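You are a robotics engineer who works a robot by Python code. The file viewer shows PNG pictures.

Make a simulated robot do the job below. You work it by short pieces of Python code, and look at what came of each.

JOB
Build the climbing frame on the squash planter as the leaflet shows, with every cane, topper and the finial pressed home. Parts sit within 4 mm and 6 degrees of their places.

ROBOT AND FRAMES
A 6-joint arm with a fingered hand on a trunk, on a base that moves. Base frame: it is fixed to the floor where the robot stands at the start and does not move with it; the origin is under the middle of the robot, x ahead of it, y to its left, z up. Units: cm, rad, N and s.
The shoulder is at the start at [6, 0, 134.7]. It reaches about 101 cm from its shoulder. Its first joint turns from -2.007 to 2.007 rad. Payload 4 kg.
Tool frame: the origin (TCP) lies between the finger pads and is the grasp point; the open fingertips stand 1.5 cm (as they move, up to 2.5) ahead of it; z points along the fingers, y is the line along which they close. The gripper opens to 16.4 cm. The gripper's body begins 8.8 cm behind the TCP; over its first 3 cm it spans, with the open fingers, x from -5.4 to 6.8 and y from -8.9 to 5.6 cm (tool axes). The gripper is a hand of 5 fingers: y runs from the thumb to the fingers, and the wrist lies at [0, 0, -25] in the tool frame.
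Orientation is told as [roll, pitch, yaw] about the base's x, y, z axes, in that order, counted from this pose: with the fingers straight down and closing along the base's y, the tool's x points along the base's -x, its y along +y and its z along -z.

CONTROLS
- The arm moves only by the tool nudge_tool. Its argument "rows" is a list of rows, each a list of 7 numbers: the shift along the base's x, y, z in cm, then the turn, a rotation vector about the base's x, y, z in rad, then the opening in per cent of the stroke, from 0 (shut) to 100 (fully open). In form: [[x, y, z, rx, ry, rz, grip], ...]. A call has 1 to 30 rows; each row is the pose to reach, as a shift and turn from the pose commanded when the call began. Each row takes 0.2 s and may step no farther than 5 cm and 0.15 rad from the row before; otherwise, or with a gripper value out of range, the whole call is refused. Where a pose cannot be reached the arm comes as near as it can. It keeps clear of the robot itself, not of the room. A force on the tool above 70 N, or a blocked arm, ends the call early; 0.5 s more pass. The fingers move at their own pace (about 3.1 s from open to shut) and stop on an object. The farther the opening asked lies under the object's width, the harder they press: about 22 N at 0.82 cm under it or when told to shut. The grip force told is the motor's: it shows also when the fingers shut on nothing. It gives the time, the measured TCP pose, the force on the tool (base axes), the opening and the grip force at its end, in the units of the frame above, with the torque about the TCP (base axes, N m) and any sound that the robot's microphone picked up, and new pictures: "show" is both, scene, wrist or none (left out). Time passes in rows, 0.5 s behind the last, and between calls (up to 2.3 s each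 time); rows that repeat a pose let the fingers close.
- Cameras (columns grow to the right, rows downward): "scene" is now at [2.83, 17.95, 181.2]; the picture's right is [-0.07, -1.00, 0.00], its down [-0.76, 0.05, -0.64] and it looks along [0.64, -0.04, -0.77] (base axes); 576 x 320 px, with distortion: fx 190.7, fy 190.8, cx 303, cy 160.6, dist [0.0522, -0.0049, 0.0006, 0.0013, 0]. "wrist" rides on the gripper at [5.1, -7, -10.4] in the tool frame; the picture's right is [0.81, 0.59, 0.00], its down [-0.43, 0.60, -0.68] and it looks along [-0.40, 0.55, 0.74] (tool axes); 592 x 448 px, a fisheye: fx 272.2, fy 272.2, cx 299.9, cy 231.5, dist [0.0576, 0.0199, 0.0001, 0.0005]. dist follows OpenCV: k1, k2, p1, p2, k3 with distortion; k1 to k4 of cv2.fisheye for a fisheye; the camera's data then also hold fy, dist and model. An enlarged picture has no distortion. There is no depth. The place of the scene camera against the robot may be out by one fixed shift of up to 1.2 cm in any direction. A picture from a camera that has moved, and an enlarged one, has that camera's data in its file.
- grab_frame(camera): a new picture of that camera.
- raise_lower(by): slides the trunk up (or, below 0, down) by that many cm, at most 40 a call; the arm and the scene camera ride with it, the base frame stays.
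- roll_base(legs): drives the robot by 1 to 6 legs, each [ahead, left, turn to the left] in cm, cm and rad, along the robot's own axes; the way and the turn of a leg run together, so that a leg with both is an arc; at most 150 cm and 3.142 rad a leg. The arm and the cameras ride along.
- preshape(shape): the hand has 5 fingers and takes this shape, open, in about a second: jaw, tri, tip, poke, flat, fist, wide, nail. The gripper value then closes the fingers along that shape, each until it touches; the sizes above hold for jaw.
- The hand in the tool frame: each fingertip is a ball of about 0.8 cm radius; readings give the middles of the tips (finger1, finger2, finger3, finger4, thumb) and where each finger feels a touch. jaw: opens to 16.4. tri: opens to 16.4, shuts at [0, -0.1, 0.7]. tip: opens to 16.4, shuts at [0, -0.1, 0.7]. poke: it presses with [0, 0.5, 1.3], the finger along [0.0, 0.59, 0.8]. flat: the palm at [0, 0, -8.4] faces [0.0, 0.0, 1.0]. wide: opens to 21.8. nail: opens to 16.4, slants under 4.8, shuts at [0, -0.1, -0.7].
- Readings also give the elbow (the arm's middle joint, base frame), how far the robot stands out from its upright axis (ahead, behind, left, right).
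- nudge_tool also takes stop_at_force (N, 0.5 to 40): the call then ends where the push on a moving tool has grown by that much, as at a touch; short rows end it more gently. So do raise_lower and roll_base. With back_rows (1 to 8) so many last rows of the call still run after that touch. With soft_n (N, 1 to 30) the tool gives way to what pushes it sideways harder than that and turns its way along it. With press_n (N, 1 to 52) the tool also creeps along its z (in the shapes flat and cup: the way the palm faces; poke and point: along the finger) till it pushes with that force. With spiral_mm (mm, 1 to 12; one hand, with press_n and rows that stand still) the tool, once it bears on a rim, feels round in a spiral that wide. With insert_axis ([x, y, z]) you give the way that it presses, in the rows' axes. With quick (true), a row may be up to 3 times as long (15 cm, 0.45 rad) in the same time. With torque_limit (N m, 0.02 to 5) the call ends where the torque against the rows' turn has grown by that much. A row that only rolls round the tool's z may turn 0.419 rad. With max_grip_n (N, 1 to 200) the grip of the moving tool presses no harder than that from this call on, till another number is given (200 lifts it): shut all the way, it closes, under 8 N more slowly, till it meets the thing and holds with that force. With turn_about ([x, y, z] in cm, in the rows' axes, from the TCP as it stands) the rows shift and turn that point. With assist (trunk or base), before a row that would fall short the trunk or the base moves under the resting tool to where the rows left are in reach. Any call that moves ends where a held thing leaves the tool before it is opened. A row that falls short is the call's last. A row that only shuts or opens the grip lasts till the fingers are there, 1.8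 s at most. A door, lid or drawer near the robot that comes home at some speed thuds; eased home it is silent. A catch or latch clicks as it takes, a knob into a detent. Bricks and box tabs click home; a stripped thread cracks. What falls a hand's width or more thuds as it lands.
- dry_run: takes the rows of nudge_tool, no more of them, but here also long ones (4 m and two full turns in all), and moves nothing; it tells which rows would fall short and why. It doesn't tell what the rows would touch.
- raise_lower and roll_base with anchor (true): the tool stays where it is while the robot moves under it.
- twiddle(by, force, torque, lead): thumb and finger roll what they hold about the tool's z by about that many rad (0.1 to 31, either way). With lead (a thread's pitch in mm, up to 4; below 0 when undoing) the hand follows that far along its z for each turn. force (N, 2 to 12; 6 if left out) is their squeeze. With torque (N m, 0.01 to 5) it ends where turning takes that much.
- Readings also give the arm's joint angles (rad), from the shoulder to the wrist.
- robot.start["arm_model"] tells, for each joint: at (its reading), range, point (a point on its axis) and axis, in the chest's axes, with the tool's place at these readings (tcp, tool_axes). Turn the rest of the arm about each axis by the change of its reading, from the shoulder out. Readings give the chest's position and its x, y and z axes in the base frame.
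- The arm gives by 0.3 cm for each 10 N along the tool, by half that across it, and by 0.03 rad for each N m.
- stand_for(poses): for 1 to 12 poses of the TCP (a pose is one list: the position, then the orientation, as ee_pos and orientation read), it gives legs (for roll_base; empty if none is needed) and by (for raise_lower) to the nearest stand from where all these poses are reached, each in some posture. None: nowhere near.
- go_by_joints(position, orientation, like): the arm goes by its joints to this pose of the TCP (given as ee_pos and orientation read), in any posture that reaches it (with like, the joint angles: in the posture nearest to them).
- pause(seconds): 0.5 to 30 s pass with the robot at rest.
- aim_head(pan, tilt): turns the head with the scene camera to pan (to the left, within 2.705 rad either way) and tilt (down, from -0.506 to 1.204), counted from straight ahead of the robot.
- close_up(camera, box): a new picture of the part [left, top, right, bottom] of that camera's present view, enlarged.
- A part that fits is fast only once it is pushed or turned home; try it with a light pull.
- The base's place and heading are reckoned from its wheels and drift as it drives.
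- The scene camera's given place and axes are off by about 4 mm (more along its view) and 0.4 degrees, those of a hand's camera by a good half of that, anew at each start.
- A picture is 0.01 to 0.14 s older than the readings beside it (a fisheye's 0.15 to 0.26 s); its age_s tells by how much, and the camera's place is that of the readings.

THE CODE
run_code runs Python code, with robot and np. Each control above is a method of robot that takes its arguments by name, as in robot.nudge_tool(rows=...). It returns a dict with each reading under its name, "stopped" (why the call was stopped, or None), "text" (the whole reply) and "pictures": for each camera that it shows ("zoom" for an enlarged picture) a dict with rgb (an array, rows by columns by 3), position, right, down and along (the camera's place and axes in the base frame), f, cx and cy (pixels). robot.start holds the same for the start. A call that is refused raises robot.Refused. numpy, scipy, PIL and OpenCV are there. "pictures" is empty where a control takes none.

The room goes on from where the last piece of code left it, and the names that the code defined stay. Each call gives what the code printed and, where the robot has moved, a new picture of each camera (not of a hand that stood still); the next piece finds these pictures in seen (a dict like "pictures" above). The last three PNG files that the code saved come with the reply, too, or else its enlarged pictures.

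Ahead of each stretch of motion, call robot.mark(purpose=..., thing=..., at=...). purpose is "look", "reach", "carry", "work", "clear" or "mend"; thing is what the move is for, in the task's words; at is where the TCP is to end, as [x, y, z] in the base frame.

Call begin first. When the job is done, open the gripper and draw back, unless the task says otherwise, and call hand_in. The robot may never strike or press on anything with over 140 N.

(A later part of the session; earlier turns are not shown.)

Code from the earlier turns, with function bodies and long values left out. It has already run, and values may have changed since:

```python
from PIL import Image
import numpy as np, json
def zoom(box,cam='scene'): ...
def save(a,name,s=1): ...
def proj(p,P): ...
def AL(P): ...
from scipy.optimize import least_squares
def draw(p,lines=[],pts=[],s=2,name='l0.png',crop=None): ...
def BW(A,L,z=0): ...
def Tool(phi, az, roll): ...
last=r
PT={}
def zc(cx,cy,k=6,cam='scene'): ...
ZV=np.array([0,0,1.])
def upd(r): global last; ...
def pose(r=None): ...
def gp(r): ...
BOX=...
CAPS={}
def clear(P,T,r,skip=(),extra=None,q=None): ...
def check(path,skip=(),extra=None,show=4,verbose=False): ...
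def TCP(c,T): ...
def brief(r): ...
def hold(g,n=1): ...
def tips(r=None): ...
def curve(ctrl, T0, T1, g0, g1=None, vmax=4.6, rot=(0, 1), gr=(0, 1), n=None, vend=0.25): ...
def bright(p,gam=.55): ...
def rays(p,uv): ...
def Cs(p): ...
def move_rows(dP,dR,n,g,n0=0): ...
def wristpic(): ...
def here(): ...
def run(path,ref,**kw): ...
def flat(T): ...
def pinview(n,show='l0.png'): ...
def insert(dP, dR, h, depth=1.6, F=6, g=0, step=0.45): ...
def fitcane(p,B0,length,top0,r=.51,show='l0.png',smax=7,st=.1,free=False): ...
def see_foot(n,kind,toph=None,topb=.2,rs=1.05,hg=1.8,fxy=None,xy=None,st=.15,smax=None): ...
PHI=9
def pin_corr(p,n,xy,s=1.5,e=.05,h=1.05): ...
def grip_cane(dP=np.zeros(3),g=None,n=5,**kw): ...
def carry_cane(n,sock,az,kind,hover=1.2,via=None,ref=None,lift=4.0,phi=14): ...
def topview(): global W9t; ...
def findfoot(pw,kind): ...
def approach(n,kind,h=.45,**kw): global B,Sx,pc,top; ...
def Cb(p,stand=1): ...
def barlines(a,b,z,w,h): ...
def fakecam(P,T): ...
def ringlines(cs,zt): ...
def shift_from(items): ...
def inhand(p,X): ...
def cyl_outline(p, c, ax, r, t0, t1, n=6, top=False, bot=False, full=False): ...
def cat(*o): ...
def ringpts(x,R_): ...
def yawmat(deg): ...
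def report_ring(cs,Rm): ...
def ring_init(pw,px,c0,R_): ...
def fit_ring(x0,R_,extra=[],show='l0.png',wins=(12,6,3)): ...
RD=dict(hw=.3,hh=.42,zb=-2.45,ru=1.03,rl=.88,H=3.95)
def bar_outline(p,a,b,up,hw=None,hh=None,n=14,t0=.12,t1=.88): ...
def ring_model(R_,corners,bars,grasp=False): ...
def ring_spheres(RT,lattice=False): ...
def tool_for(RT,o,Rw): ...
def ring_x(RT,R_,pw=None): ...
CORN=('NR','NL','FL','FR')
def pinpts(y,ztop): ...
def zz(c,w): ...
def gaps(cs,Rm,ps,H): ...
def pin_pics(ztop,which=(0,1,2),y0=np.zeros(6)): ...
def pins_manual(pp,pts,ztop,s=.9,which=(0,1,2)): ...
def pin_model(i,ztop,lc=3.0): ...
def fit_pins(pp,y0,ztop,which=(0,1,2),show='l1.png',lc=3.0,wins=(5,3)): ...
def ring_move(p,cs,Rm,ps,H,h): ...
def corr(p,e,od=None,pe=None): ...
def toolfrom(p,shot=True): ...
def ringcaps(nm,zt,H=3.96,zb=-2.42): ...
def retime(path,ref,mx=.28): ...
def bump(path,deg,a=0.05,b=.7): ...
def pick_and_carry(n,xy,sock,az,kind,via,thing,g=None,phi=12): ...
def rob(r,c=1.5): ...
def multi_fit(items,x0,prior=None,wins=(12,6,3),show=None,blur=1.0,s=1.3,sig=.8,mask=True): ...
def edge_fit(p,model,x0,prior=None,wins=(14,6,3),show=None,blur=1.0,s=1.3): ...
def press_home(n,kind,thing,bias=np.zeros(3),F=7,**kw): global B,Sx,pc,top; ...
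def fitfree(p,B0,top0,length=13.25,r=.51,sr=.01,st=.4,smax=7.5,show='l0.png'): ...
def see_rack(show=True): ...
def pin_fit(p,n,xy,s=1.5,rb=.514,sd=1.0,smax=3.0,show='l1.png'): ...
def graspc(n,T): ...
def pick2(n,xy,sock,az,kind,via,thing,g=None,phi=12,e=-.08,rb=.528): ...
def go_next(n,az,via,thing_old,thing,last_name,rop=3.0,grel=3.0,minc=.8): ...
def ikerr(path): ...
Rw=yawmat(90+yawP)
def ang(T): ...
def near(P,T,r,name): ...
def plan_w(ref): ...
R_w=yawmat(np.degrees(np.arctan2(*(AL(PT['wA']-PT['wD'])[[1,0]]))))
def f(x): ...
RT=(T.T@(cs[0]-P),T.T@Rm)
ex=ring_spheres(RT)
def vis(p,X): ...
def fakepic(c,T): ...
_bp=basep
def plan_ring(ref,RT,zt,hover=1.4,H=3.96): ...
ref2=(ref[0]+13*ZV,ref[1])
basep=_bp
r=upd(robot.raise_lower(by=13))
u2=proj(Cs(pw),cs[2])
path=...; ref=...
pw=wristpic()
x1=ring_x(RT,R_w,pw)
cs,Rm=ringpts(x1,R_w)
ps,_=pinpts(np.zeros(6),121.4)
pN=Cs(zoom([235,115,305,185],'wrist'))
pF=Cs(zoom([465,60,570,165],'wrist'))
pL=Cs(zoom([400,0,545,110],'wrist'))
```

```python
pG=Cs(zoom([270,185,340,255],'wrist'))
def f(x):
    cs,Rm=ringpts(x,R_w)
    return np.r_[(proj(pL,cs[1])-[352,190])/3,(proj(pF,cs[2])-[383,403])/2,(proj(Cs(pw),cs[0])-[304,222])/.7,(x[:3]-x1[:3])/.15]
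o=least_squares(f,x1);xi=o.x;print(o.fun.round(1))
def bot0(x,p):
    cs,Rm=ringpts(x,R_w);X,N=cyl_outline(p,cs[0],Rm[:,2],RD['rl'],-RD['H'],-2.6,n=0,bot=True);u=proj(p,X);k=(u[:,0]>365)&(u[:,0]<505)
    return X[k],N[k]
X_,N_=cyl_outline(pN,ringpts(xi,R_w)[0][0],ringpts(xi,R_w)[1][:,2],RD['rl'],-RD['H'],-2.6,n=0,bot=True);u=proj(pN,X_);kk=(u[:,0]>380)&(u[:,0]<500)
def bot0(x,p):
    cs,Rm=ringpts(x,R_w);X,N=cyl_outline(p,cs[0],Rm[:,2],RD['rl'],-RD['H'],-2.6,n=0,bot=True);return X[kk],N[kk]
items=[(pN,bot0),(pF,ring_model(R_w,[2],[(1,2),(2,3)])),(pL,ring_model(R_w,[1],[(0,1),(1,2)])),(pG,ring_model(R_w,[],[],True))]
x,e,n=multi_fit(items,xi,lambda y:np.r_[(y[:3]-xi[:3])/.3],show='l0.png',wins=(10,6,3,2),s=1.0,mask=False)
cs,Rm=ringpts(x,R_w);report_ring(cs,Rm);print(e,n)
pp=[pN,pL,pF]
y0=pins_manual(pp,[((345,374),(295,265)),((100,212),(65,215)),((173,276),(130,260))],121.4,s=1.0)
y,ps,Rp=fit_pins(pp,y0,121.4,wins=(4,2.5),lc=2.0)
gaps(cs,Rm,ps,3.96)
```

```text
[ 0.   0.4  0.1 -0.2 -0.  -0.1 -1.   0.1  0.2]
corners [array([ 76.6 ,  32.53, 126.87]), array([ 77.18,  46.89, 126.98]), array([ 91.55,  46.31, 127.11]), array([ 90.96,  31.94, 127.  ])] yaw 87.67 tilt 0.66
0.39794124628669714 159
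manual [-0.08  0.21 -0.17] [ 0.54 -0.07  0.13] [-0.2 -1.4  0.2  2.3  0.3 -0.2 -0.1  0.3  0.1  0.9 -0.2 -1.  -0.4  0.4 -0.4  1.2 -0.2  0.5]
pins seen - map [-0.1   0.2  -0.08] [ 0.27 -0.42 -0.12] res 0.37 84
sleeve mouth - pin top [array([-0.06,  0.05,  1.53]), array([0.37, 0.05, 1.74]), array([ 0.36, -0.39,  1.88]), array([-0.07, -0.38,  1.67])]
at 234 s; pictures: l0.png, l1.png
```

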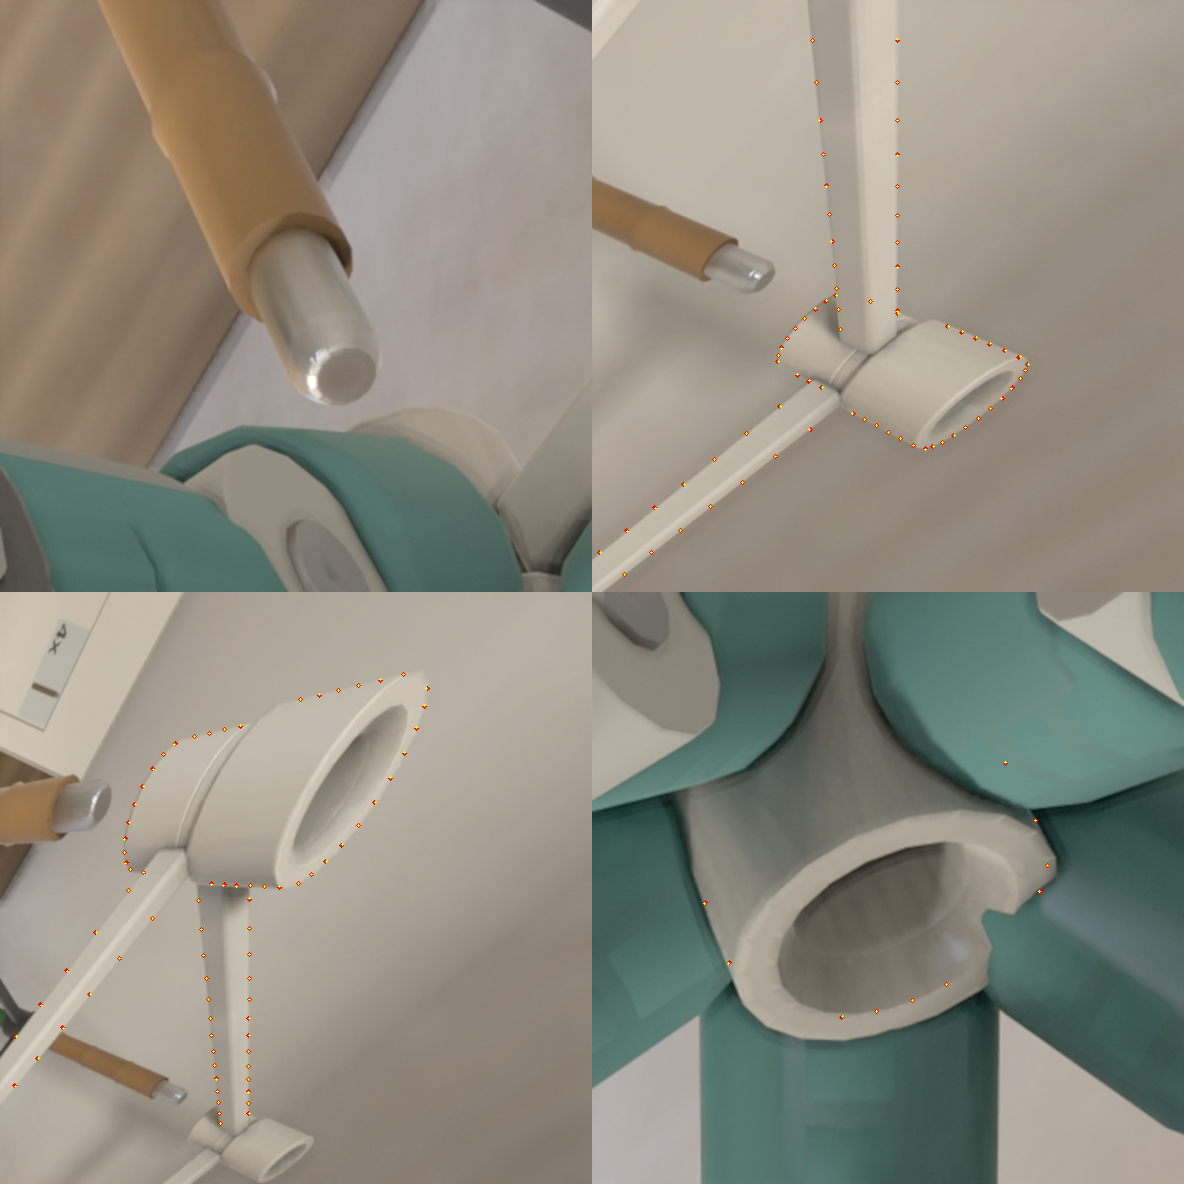

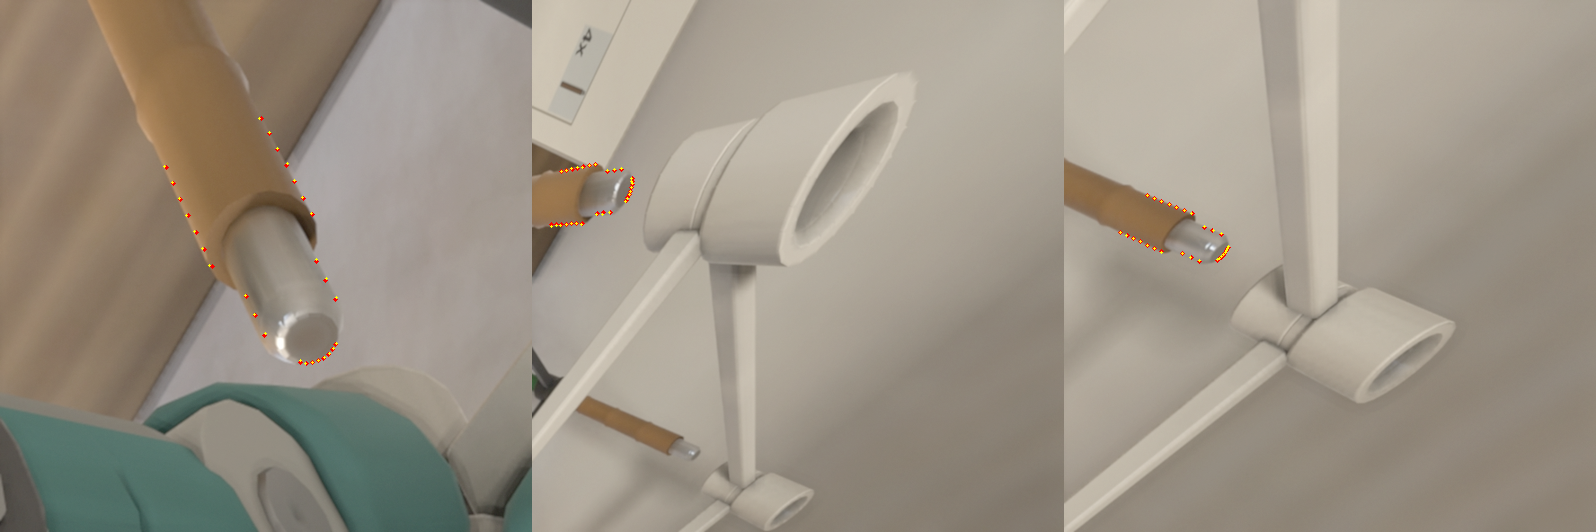

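```python
def ring_pics():
    return Cs(zoom([235,115,305,185],'wrist')),Cs(zoom([465,60,570,165],'wrist')),Cs(zoom([400,0,545,110],'wrist')),Cs(zoom([270,185,340,255],'wrist'))
def fit_w(xi,pics,show='l0.png',wins=(6,3,2)):
    pN,pF,pL,pG=pics
    items=[(pF,ring_model(R_w,[2],[(1,2),(2,3)])),(pL,ring_model(R_w,[1],[(0,1),(1,2)]))]
    x,e,n=multi_fit(items,xi,lambda y:np.r_[(y[:3]-xi[:3])/.3,(proj(pG,y[:3])-[303,333])/2.5],show=show,wins=wins,s=1.0,mask=False)
    cs,Rm=ringpts(x,R_w);report_ring(cs,Rm);print('res',e,n,proj(pG,x[:3]));return x,cs,Rm
x,cs,Rm=fit_w(x,(pN,pF,pL,pG));gaps(cs,Rm,ps,3.96)
P,T=toolfrom(pN);RT=(T.T@(cs[0]-P),T.T@Rm);yw=y.copy()
dP,dR=ring_move(pN,cs,Rm,ps,3.96,.5)
r=upd(robot.nudge_tool(rows=move_rows(dP,dR,3,0)));brief(r)
pics=ring_pics();x,cs,Rm=fit_w(ring_x(RT,R_w),pics)
pp=[pics[0],pics[2],pics[1]]
Image.fromarray(np.hstack([bright(p_)['rgb'] for p_ in pp])).save('l2.png')
y,ps,Rp=fit_pins(pp,yw,121.4,wins=(9,5,3,2.5),lc=2.0);gaps(cs,Rm,ps,3.96)
```

```text
corners [array([ 76.61,  32.49, 126.97]), array([ 77.16,  46.86, 127.03]), array([ 91.52,  46.31, 127.11]), array([ 90.98,  31.94, 127.04])] yaw 87.82 tilt 0.4
res 0.26485812083992744 150 [301.93 333.07]
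sleeve mouth - pin top [array([-0.06,  0.01,  1.62]), array([ 0.33, -0.  ,  1.79]), array([ 0.33, -0.39,  1.88]), array([-0.07, -0.39,  1.71])]
move [ 0.09  0.03 -1.12] [-0.68  0.38  1.57]
t 234.8 stopped None tipsC [ 77.02  32.33 124.86] F(A,L,z) [ 0.31 -0.04 -0.8 ] w 2.84 gf 15.3 q [-0.71  0.54  1.56  2.82 -0.72 -1.9 ]
    touch: [[1.14, -0.45, 0.17], [0.6, 0.89, 0.25], [-0.56, 0.83, 0.25], [-0.86, -0.43, 0.33], [-0.14, -1.33, 0.54]]
    joints allow a turn about the tool's z of: [4.887, -1.047]
corners [array([ 76.87,  32.49, 125.78]), array([ 76.96,  46.87, 125.75]), array([ 91.34,  46.78, 125.81]), array([ 91.24,  32.4 , 125.84])] yaw 89.62 tilt 0.27
res 0.46731157027945835 60 [298.53 332.31]
pins seen - map [-0.02  0.23 -0.06] [ 0.46 -0.59  0.35] res 0.3 65
sleeve mouth - pin top [array([ 0.09, -0.02,  0.35]), array([ 0.08, -0.01,  0.42]), array([ 0.08, -0.  ,  0.63]), array([ 0.09, -0.01,  0.56])]
at 235 s; pictures: scene, wrist, l0.png, l2.png, l1.png
```

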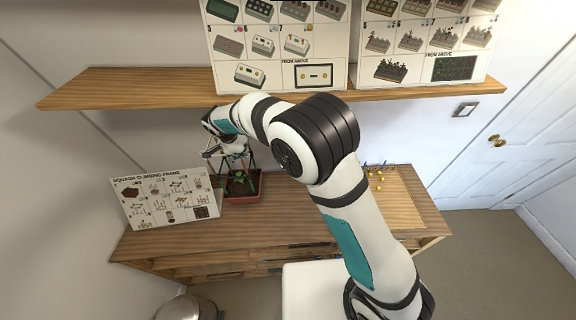

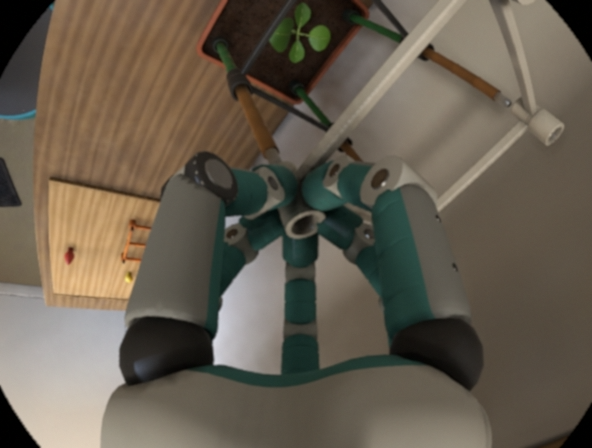

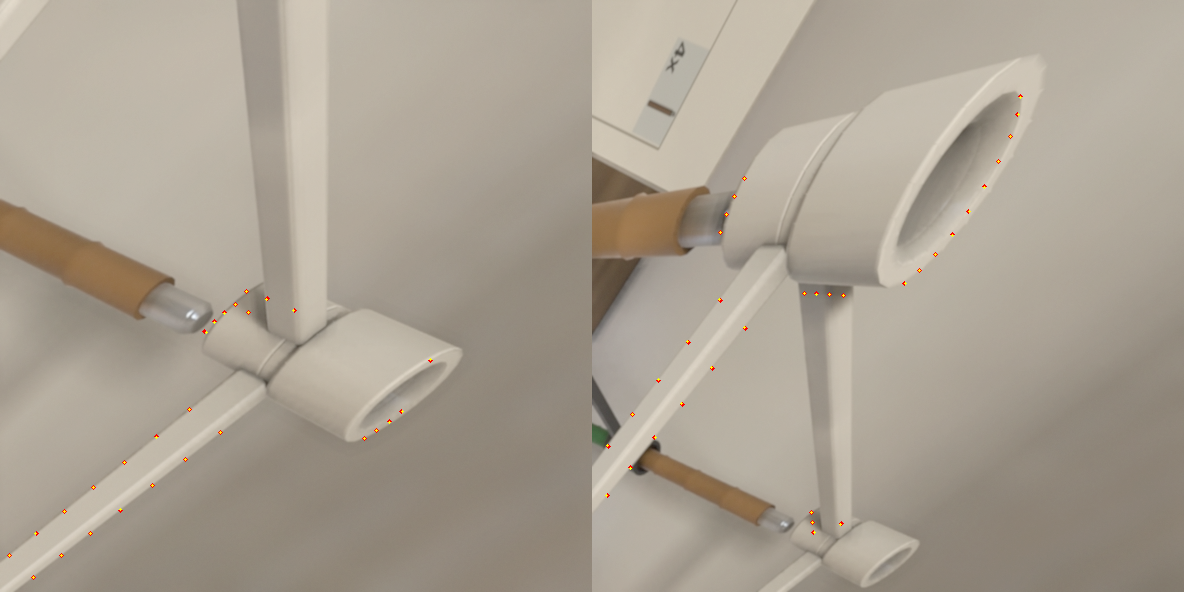

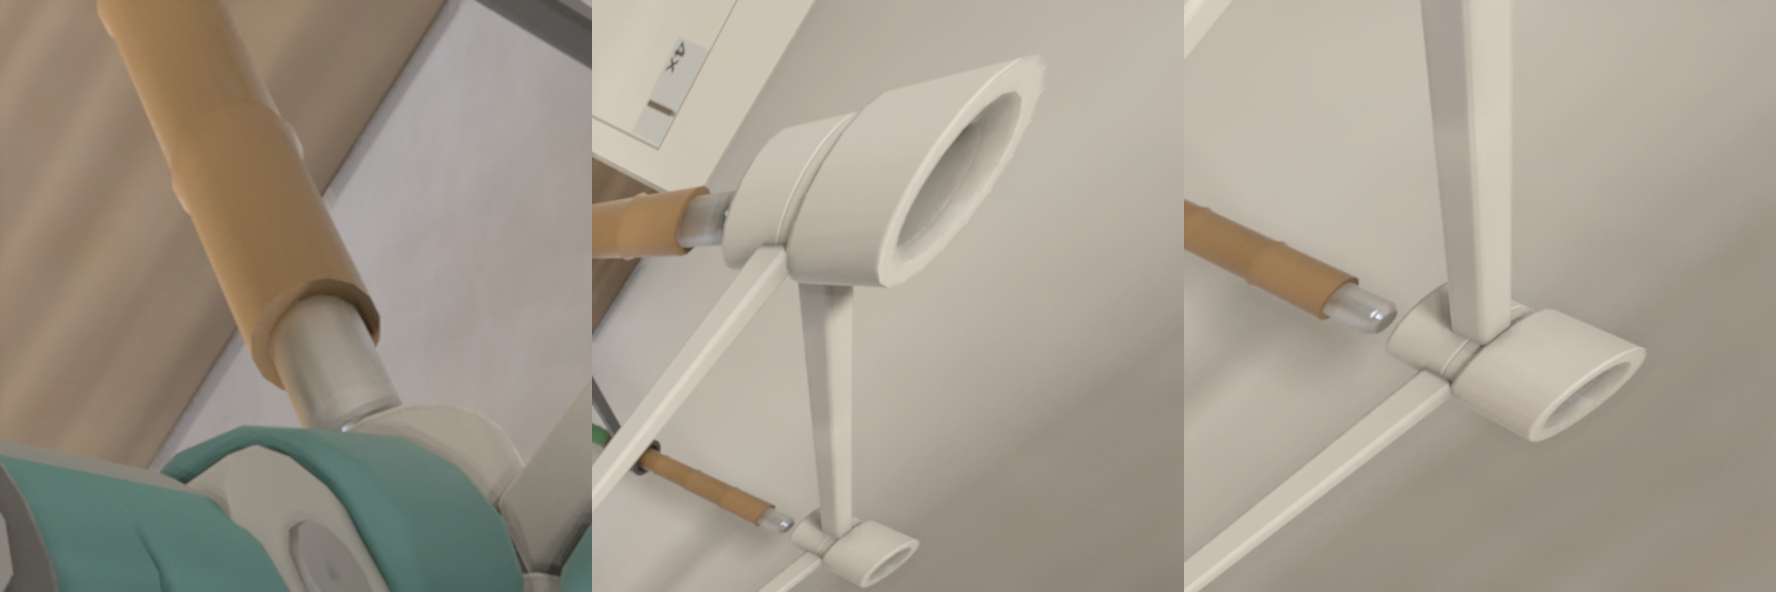

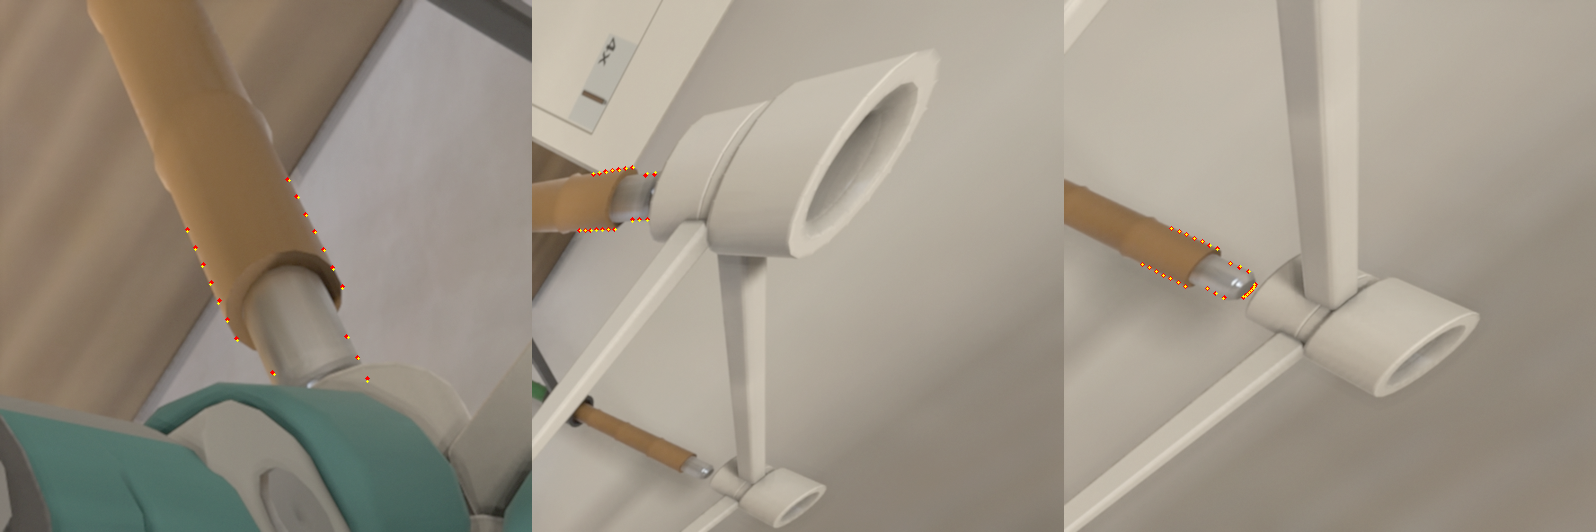

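```python
def init_w(pics,uL,uF,uG=(303,333)):
    pN,pF,pL,pG=pics;x1=ring_x(RT,R_w)
    def f(x):
        cs,Rm=ringpts(x,R_w)
        return np.r_[(proj(pL,cs[1])-uL)/3,(proj(pF,cs[2])-uF)/2,(proj(pG,cs[0])-uG)/3,(x[:3]-x1[:3])/.15]
    o=least_squares(f,x1);print(o.fun.round(1));return o.x
pics=ring_pics()
xi=init_w(pics,(371,172),(404,394))
x,cs,Rm=fit_w(xi,pics,wins=(8,5,3,2));gaps(cs,Rm,ps,3.96)
save(bright(pics[3])['rgb'],'l1.png')
```

```text
[ 0.1  0.5  0.1 -0.2 -0.1 -0.1 -0.9  0.2  0.7]
corners [array([ 76.89,  32.52, 125.8 ]), array([ 76.74,  46.9 , 125.94]), array([ 91.12,  47.05, 125.93]), array([ 91.27,  32.67, 125.8 ])] yaw 90.6 tilt 0.53
res 0.3185422661165863 150 [306.08 333.29]
sleeve mouth - pin top [array([0.1 , 0.05, 0.38]), array([-0.16,  0.06,  0.61]), array([-0.16,  0.31,  0.75]), array([0.1 , 0.31, 0.52])]
at 235 s; pictures: l0.png, l1.png
```

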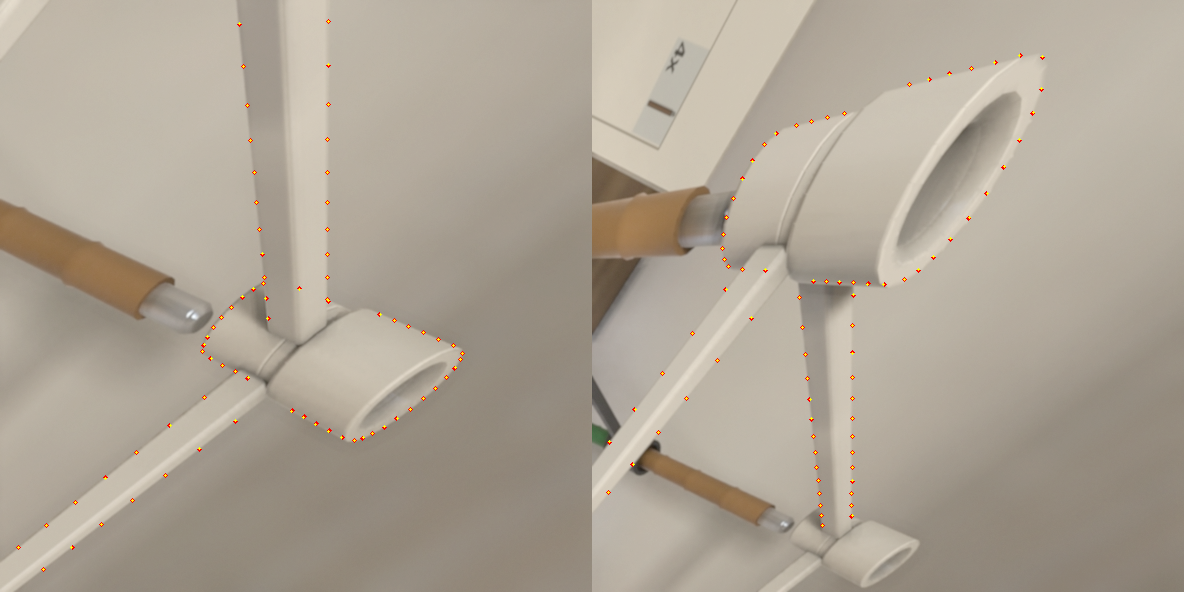

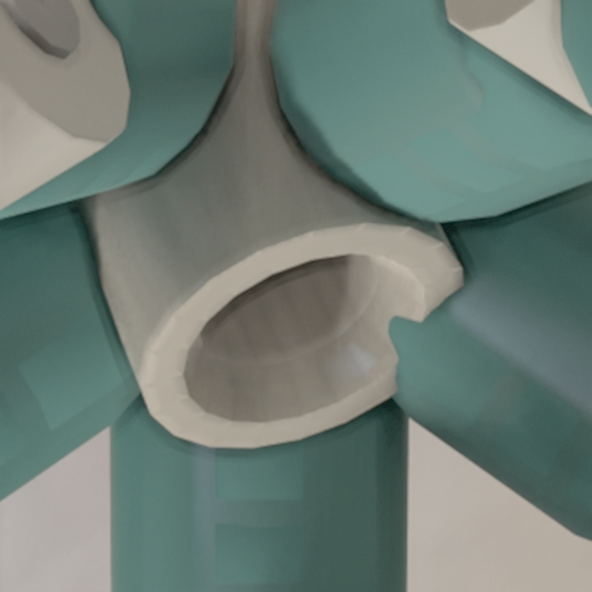

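```python
P,T=toolfrom(pics[0]);RT=(T.T@(cs[0]-P),T.T@Rm)
psl=[np.r_[p_[:2],np.mean([q_[2] for q_ in ps])*.6+.4*p_[2]] for p_ in ps]
dP,dR=ring_move(pics[0],cs,Rm,psl,3.96,.45)
robot.mark(purpose='work',thing='white ring',at=(pose()[0]+dP-1.9*ZV).tolist())
insert(dP,dR,.45,depth=1.42,F=5,step=.35);tips()
pics=ring_pics();Image.fromarray(np.hstack([bright(p_)['rgb'] for p_ in pics[:3]])).save('l2.png')
```

```text
move [-0.09 -0.01  0.  ] [-0.69  0.2  -1.02]
t 237.3 stopped stopped in row 10: the force on the tool changed by as much as was asked; the commanded pose now lies on the row's line, as far along as the tool got tipsC [ 76.92  32.22 122.61] F(A,L,z) [ 0.18 -0.31  1.  ] w 2.84 gf 16.0 q [-0.71  0.57  1.57  2.79 -0.7  -1.85]
    touch: [[1.05, -0.47, 0.25], [0.6, 0.89, 0.24], [-0.35, 0.87, 0.33], [-0.92, -0.36, 0.4], [-0.04, -1.12, 0.63]]
    joints allow a turn about the tool's z of: [4.712, -1.047]
    stopped in row 10: the force on the tool changed by as much as was asked; the commanded pose now lies on the row's line, as far along as the tool got
depth about 1.8
r [1.61 1.46 1.53 1.51 1.73] rel(A,L,z) [array([-0.09,  1.6 ,  0.42]), array([1.16, 0.35, 0.89]), array([ 0.69, -1.27,  0.58]), array([-0.97, -1.23,  0.  ]), array([-1.61,  0.62, -0.32])]
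at 237 s; pictures: scene, wrist, l2.png
```

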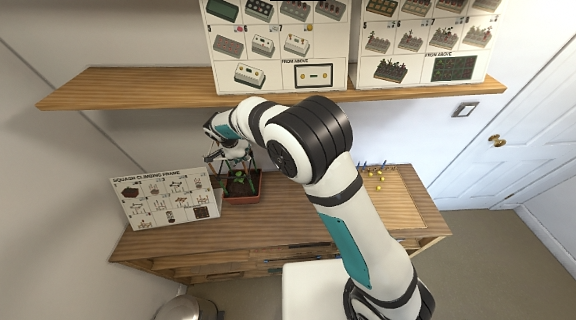

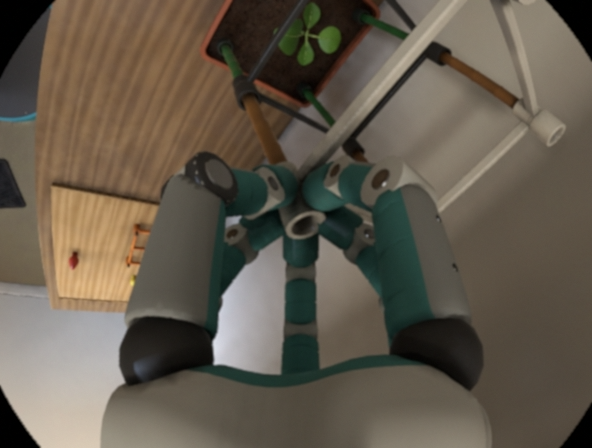

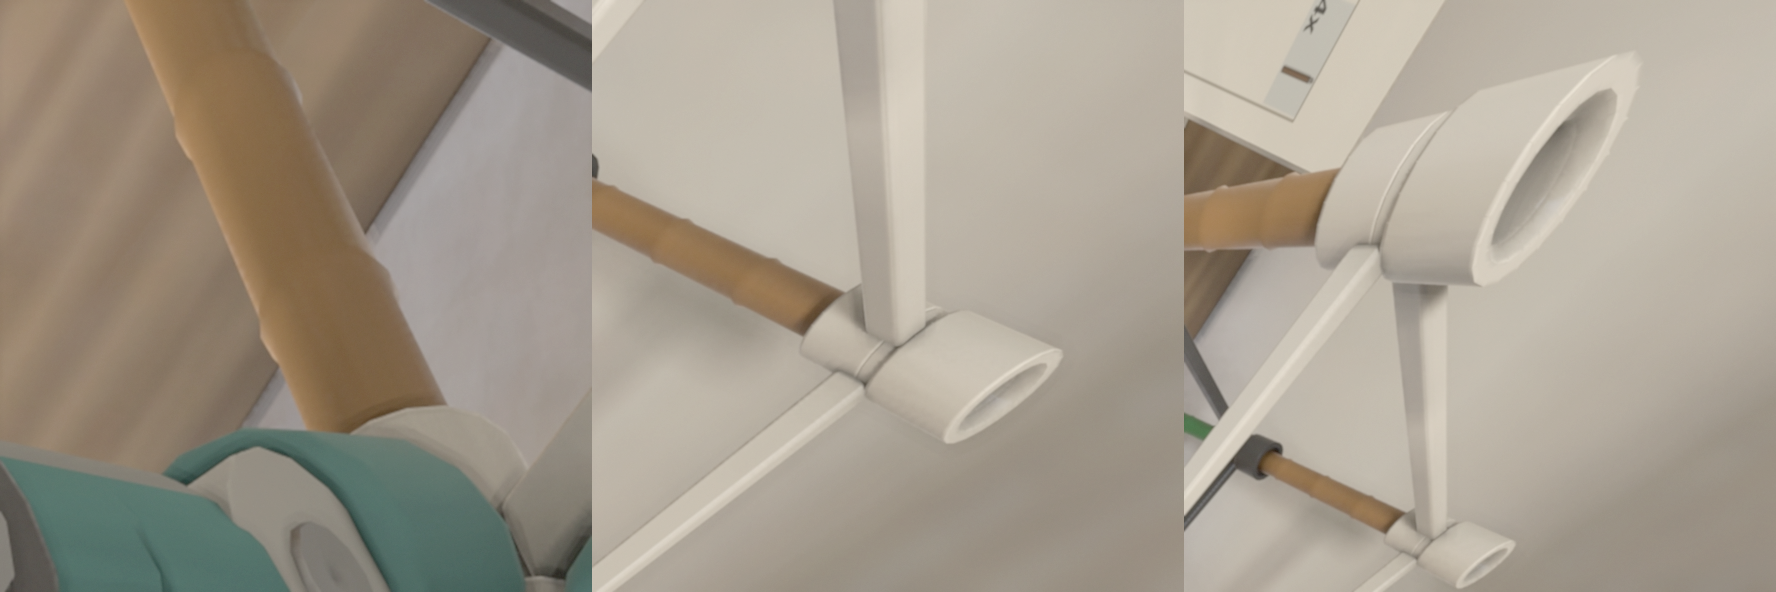

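```python
for n in CORN: PT['W'+n]=np.r_[PT[n][:2],123.9]
ringcaps('R2',123.9)
def plan_b(ref):
    P,T=ref;c0=P+.7*T[:,2];T1=Tool(PHI,-5,54);cg=graspc('c2',T1);h1=flat(T1);pre=cg-5*h1+13.5*ZV
    return retime(bump(curve([c0,c0-3.5*T[:,2],c0-6*T[:,2]+BW(-1,-4,0),BW(76,10,124),BW(84,-8,112),pre],T,T1,gp(3.0),rot=(.12,.95),vend=.4),-14),ref),cg,T1
ref=here();path,cg,T1=plan_b(ref);Q=check(path,verbose=True,show=7)
print(sorted([(round(float(v),1),k) for k,v in clear(TCP(cg,T1),T1,3.0,('c2',)).items()])[:4])
```

```text
0 [ 75.91  32.   124.83] [-0.72  0.55  1.59  2.79 -0.72 -1.86] 0.0
1 [ 74.83  31.   126.9 ] [-0.72  0.49  1.62  2.79 -0.75 -1.83] 0.0
2 [ 73.88  28.1  128.07] [-0.7   0.41  1.7   2.76 -0.75 -1.77] 0.0
3 [ 73.94  23.87 127.68] [-0.67  0.35  1.83  2.64 -0.69 -1.61] 0.0
4 [ 74.34  19.73 126.84] [-0.63  0.3   1.94  2.46 -0.61 -1.4 ] 0.0
5 [ 74.94  15.67 125.72] [-0.59  0.28  2.05  2.2  -0.54 -1.13] 0.0
6 [ 75.36  13.71 124.99] [-0.56  0.27  2.11  2.02 -0.49 -0.97] 0.0
7 [ 75.78  11.75 124.25] [-0.53  0.27  2.16  1.8  -0.47 -0.77] 0.0
8 [ 76.13  10.49 123.67] [-0.51  0.28  2.2   1.62 -0.45 -0.61] 0.0
9 [ 76.48   9.23 123.08] [-0.48  0.28  2.23  1.43 -0.45 -0.44] 0.0
10 [ 76.82   7.98 122.49] [-0.46  0.3   2.26  1.24 -0.46 -0.28] 0.0
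11 [ 77.44   6.17 121.49] [-0.41  0.32  2.3   0.95 -0.5  -0.03] 0.0
12 [ 78.05   4.37 120.48] [-0.36  0.36  2.33  0.7  -0.57  0.17] 0.0
13 [ 78.74   2.65 119.38] [-0.3   0.41  2.34  0.52 -0.66  0.32] 0.0
14 [ 79.43   0.93 118.28] [-0.25  0.47  2.35  0.37 -0.76  0.42] 0.0
15 [ 80.93  -2.35 115.94] [-0.15  0.62  2.32  0.2  -0.97  0.53] 0.0
16 [ 82.55  -5.5  113.51] [-0.07  0.76  2.25  0.13 -1.14  0.57] 0.0
17 [ 84.28  -8.51 110.99] [-0.    0.91  2.16  0.07 -1.26  0.6 ] 0.0
18 [ 85.8  -10.88 108.83] [ 0.05  1.01  2.06  0.03 -1.32  0.62] 0.0
19 [ 87.07 -12.69 107.07] [ 0.09  1.08  1.98 -0.   -1.34  0.63] 0.0
20 [ 88.04 -13.97 105.76] [ 0.12  1.13  1.93 -0.03 -1.32  0.63] 0.0
rows 21 max dq 0.29 ik err 0.0 min|q5| 0.45 q end [ 0.12  1.13  1.93 -0.03 -1.32  0.63] clear [('R2NR', (1.0, 0)), ('R2bar0', (1.5, 0)), ('R2bar3', (2.3, 0)), ('shelf', (2.4, 0)), ('nNR', (2.6, 0)), ('wall', (8.4, 20)), ('R2NL', (9.6, 0))]
[(2.7, 'oFL'), (3.4, 'wall'), (4.7, 'obar3'), (4.8, 'obar0')]
at 237 s; pictures: none, as the robot has not moved
```

```python
robot.mark(purpose='clear',thing='white ring',at=(ref[0]-5*ref[1][:,2]).tolist())
r=upd(robot.nudge_tool(rows=hold(gp(3.0),1)));brief(r)
pics=ring_pics();Image.fromarray(np.hstack([bright(p_)['rgb'] for p_ in pics[:3]])).save('l2.png')
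ref=here();path,cg,T1=plan_b(ref)
robot.mark(purpose='reach',thing='blue cane',at=TCP(cg,T1).tolist())
r=run(path,ref)
if not r['stopped'] and 'short' not in r['text']:
    r=upd(robot.raise_lower(by=-13));brief(r)
    ref=here();P,T=ref;path=curve([P+.7*T[:,2],cg-2.5*flat(T1),cg],T,T1,gp(3.0),vend=.2,n=4);check(path,skip=('c2',))
    run(path,ref);W8=pinview('c2')
    z1=zc(220,135,4);draw(Cs(z1),[[PT['B'+n],PT['B'+n]+11.5*ZV] for n in CORN],[PT['W'+n] for n in CORN],1.6,'l1.png')
```

```text
t 238.9 stopped None tipsC [ 76.95  32.19 122.64] F(A,L,z) [ 0.2  -0.98  1.1 ] w 4.38 gf 0.0 q [-0.71  0.58  1.57  2.78 -0.71 -1.85]
    mean force: [-0.33, -0.11, 1.13]
    touch: [[2.45, -1.2, 1.53], -, -, -, -]
    joints allow a turn about the tool's z of: [4.712, -1.047]
t 243.4 stopped None tipsC [ 88.81 -14.19 105.55] F(A,L,z) [ 0.54 -0.03  0.4 ] w 4.4 gf 0.0 q [ 0.13  1.13  1.93 -0.04 -1.33  0.64]
    joints allow a turn about the tool's z of: [2.269, -3.491]
t 245.5 stopped None tipsC [ 88.8  -14.22  92.52] F(A,L,z) [-0.01  0.67 -1.4 ] w 4.4 gf 0.1 q [ 0.12  1.12  1.93 -0.04 -1.33  0.64]
rows 4 max dq 0.05 ik err 0.0 min|q5| 1.21 q end [ 0.11  1.17  1.77 -0.03 -1.21  0.63] clear [('oFL', (2.6, 2)), ('wall', (3.4, 3)), ('oNL', (3.7, 0)), ('obar0', (4.7, 2))]
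t 246.7 stopped None tipsC [ 93.57 -14.45  92.15] F(A,L,z) [-0.15  0.85 -0.4 ] w 4.4 gf 0.1 q [ 0.11  1.16  1.78 -0.02 -1.22  0.64]
    joints allow a turn about the tool's z of: [2.269, -3.491]
at 247 s; pictures: scene, wrist, l2.png, l0.png, l1.png
```

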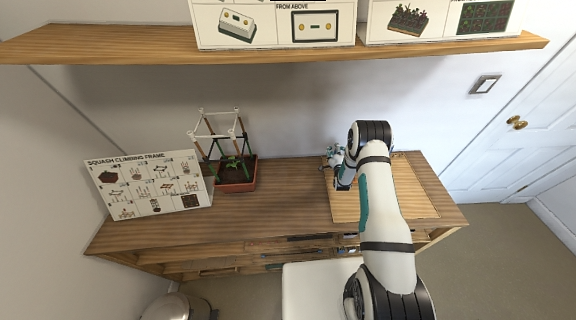

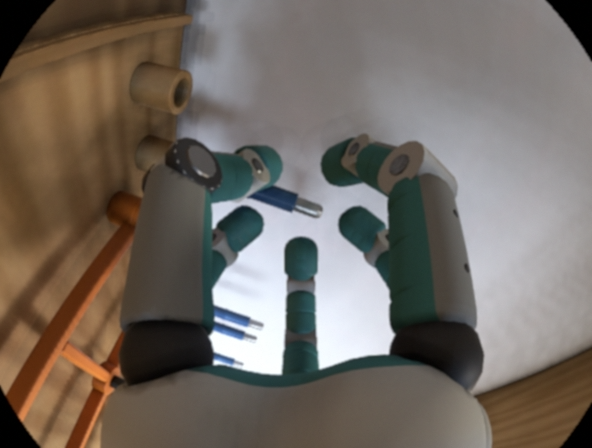

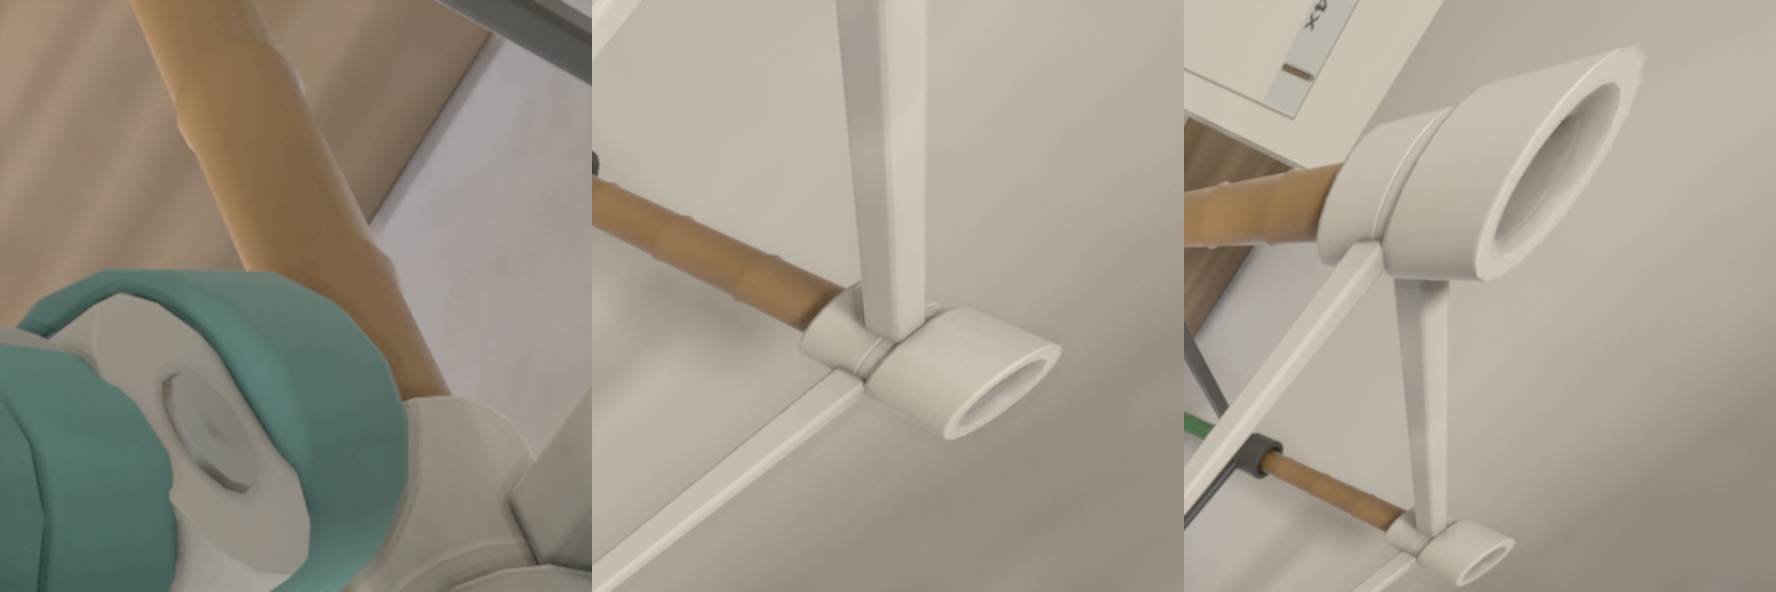

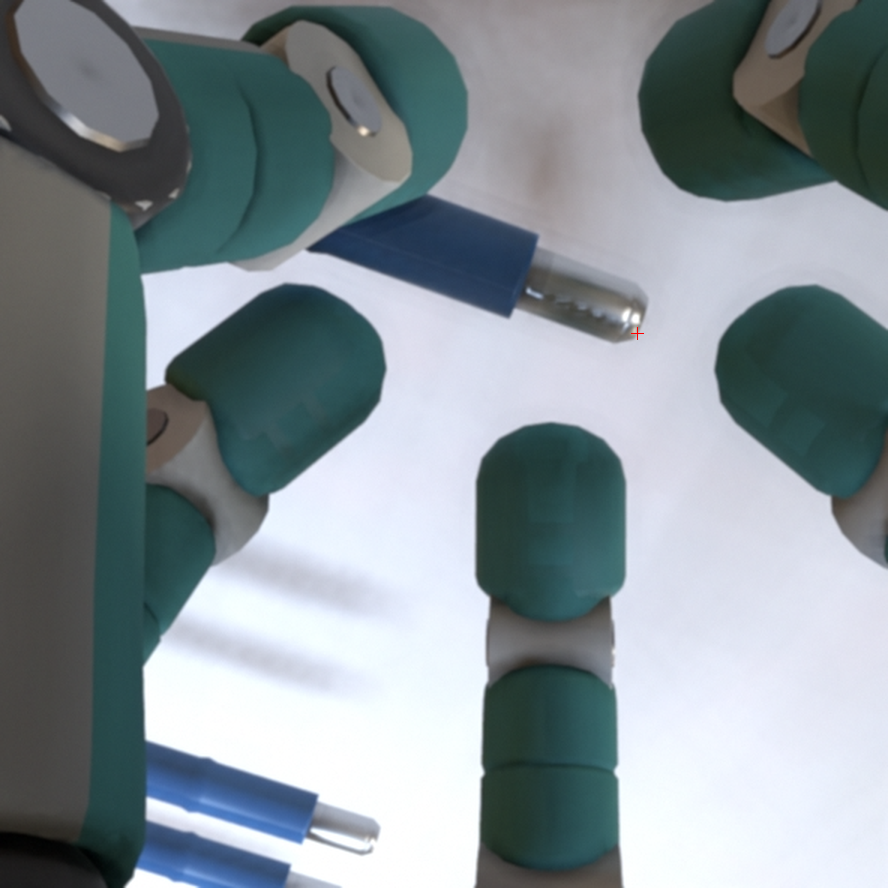

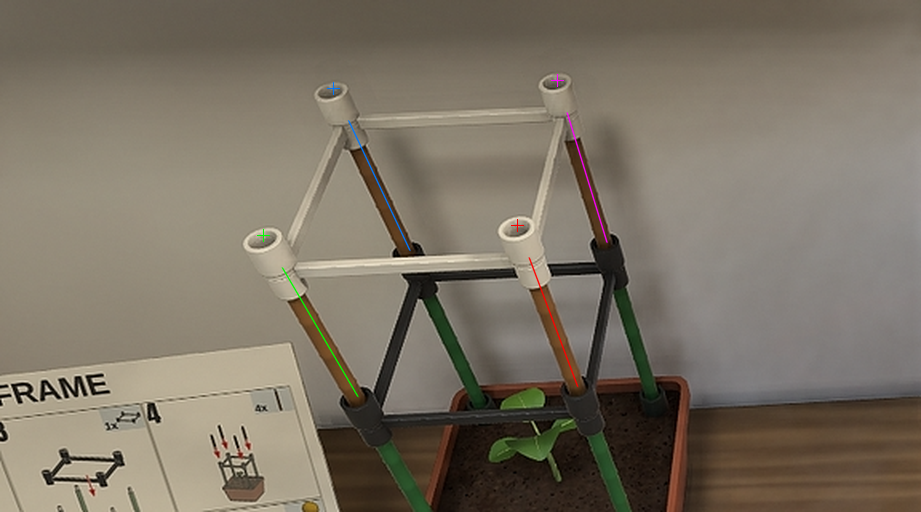

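```python
def do_pick(n,xy,sock,az,kind,via,thing,g,**k):
    ref=here();_c=dict(CAPS);pp=carry_cane(n,PT[sock],az,kind,via=via,ref=ref,phi=12);CAPS.update(_c);m=len(retime(pp,ref));e=ikerr(pp)
    w=min(clear(P,T,1.5,(n,),None,q).get('shelf') for (P,T,g_),q in zip(pp[3:],check(pp[3:],skip=(n,))));print('rows',m,'ik',round(e,2),'shelf',round(w,1))
    if e<.05 and m<=30 and w>1.5:
        ok=pick2(n,xy,sock,az,kind,via,thing,g=g,**k);print(ok,last['fingertips']);return ok
do_pick('c2',(640,319),'WFL',16,'b',[BW(87,6,126),BW(90,26,136.5),BW(91,44,136.8)],'blue cane',gp(3.0),e=-.15)
```

```text
rows 20 max dq 0.21 ik err 0.0 min|q5| 0.45 q end [-0.81  0.67  1.24  1.4  -0.53 -0.62] clear [('R2FL', (0.9, 19)), ('R2FR', (2.7, 14)), ('shelf', (3.1, 16)), ('R2bar1', (3.2, 19)), ('R2bar2', (3.2, 19))]
rows 20 max dq 0.21 ik err 0.0 min|q5| 0.45 q end [-0.81  0.67  1.24  1.4  -0.53 -0.62] clear [('shelf', (3.1, 16)), ('wall', (5.3, 0)), ('R2NR', (8.3, 12)), ('R2NL', (8.5, 19))]
rows 23 ik 0.0 shelf 3.1
depth vs map 0.13 pin-centre fw,lf,up [0.33 0.09 1.04] map-based [0.21 0.16 1.09] res 0.03 30 [-0.  0.]
corr [ 0.46  0.07 -0.  ]
rows 20 max dq 0.2 ik err 0.0 min|q5| 0.45 q end [-0.81  0.67  1.24  1.4  -0.53 -0.62] clear [('R2FL', (0.9, 19)), ('R2FR', (2.7, 14)), ('shelf', (3.1, 16)), ('R2bar1', (3.2, 19)), ('R2bar2', (3.2, 19))]
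t 248.9 stopped None tipsC [ 94.14 -14.35  92.17] F(A,L,z) [ 3.1  -0.48 -0.1 ] w 1.64 gf 12.1 q [ 0.11  1.17  1.77 -0.02 -1.21  0.64]
    mean force: [0.18, -0.16, 0.14]
    touch: [-, -, -, [-1.22, -0.52, 0.1], -]
    joints allow a turn about the tool's z of: [2.269, -3.491]
r [0.19 1.39 0.39 1.56 1.45] rel(A,L,z) [array([-0.24,  0.2 , -0.04]), array([-0.13, -0.04,  1.43]), array([-0.33, -0.36,  0.02]), array([-0.56, -0.92, -1.17]), array([-0.36,  0.86, -1.14])]
doubtful grip 12.1 [0.1]
False [[0.09, -0.17, 0.45], [0.78, 1.15, 0.35], [-0.33, 0.21, 0.4], [-1.5, -0.42, 0.41], [-0.04, -1.45, 0.45]]
at 249 s; pictures: scene, wrist, l2.png
```

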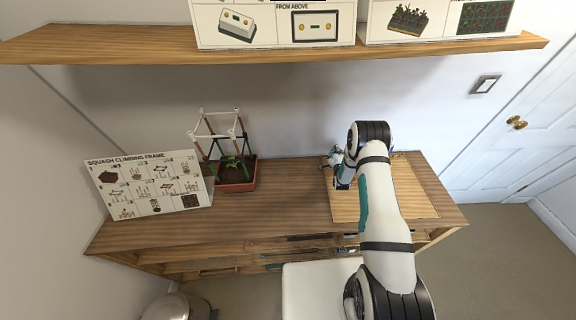

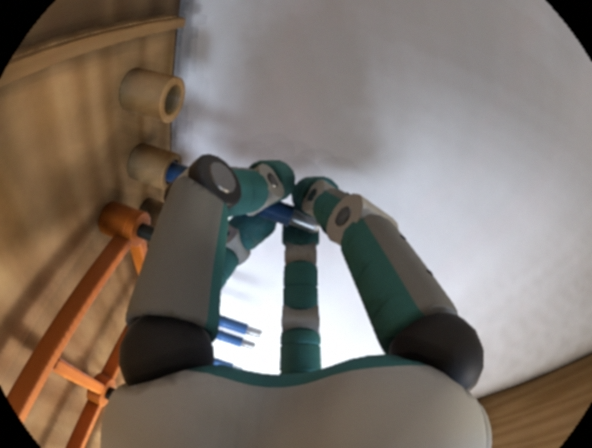

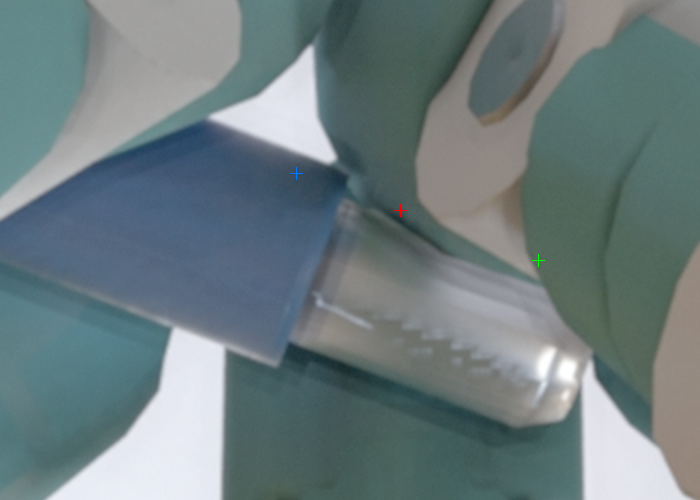

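```python
P,T=here();dP=-.4*flat(T)
robot.mark(purpose='mend',thing='blue cane',at=(P+dP).tolist())
r=upd(robot.nudge_tool(rows=hold(gp(2.6),1)+[[float(v) for v in np.r_[dP,0,0,0,gp(2.6)]]]));brief(r)
W8=pinview('c2')
```

```text
t 250.3 stopped None tipsC [ 93.64 -14.4   92.1 ] F(A,L,z) [0.27 0.09 0.4 ] w 3.66 gf 0.0 q [ 0.11  1.17  1.78 -0.02 -1.22  0.64]
    joints allow a turn about the tool's z of: [2.269, -3.491]
at 250 s; pictures: scene, wrist, l0.png
```

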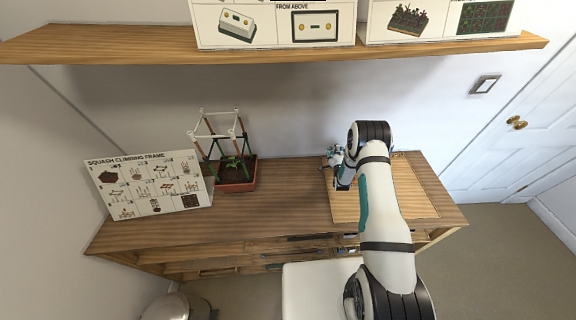

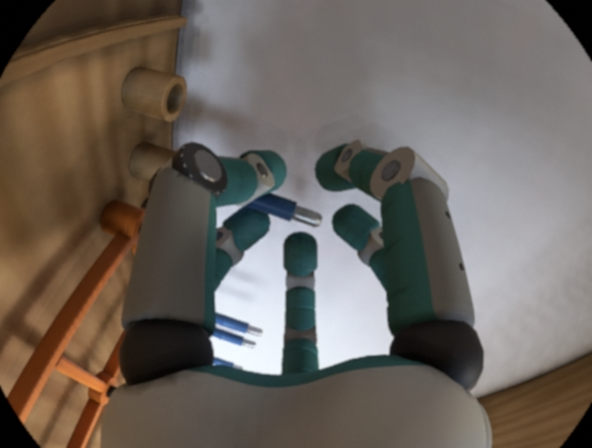

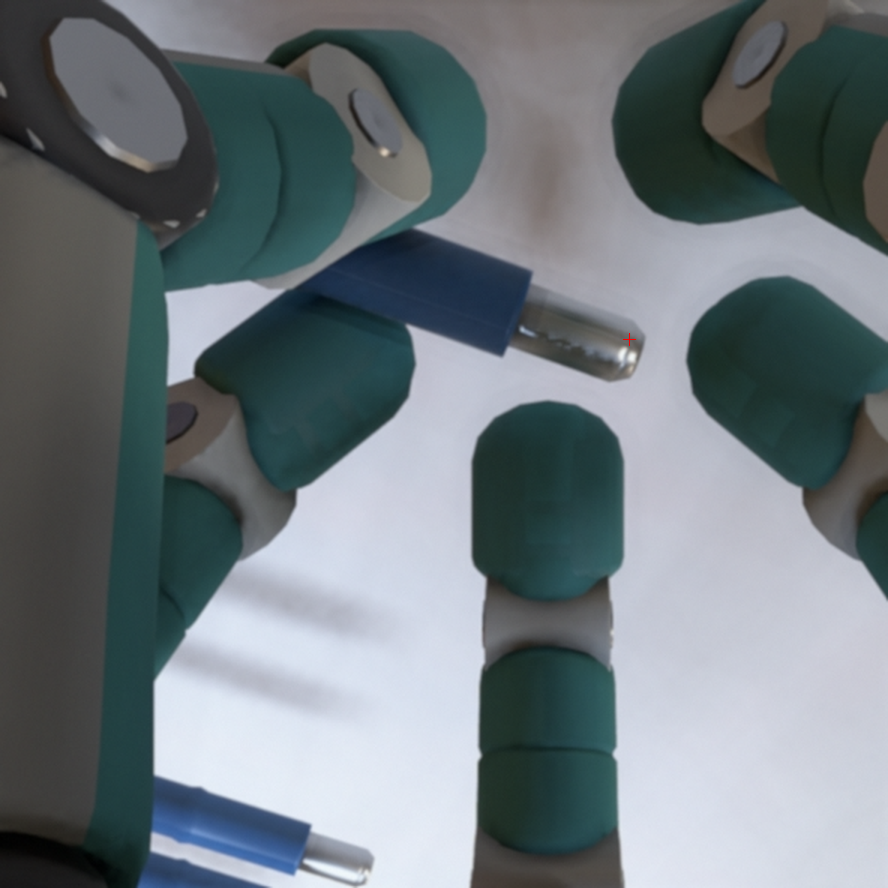

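```python
W8b=pinview('c2');print(W8b.get('age_s'),W8.get('age_s'))
Xw=pin_fit(W8b,'c2',(638,357),rb=.52)
```

```text
0.222 0.222
depth vs map -0.53 pin-centre fw,lf,up [-0.5   0.16  1.08] map-based [-0.09 -0.16  1.22] res 0.15 31 [0.01 0.01]
at 250 s; pictures: l0.png, l1.png
```

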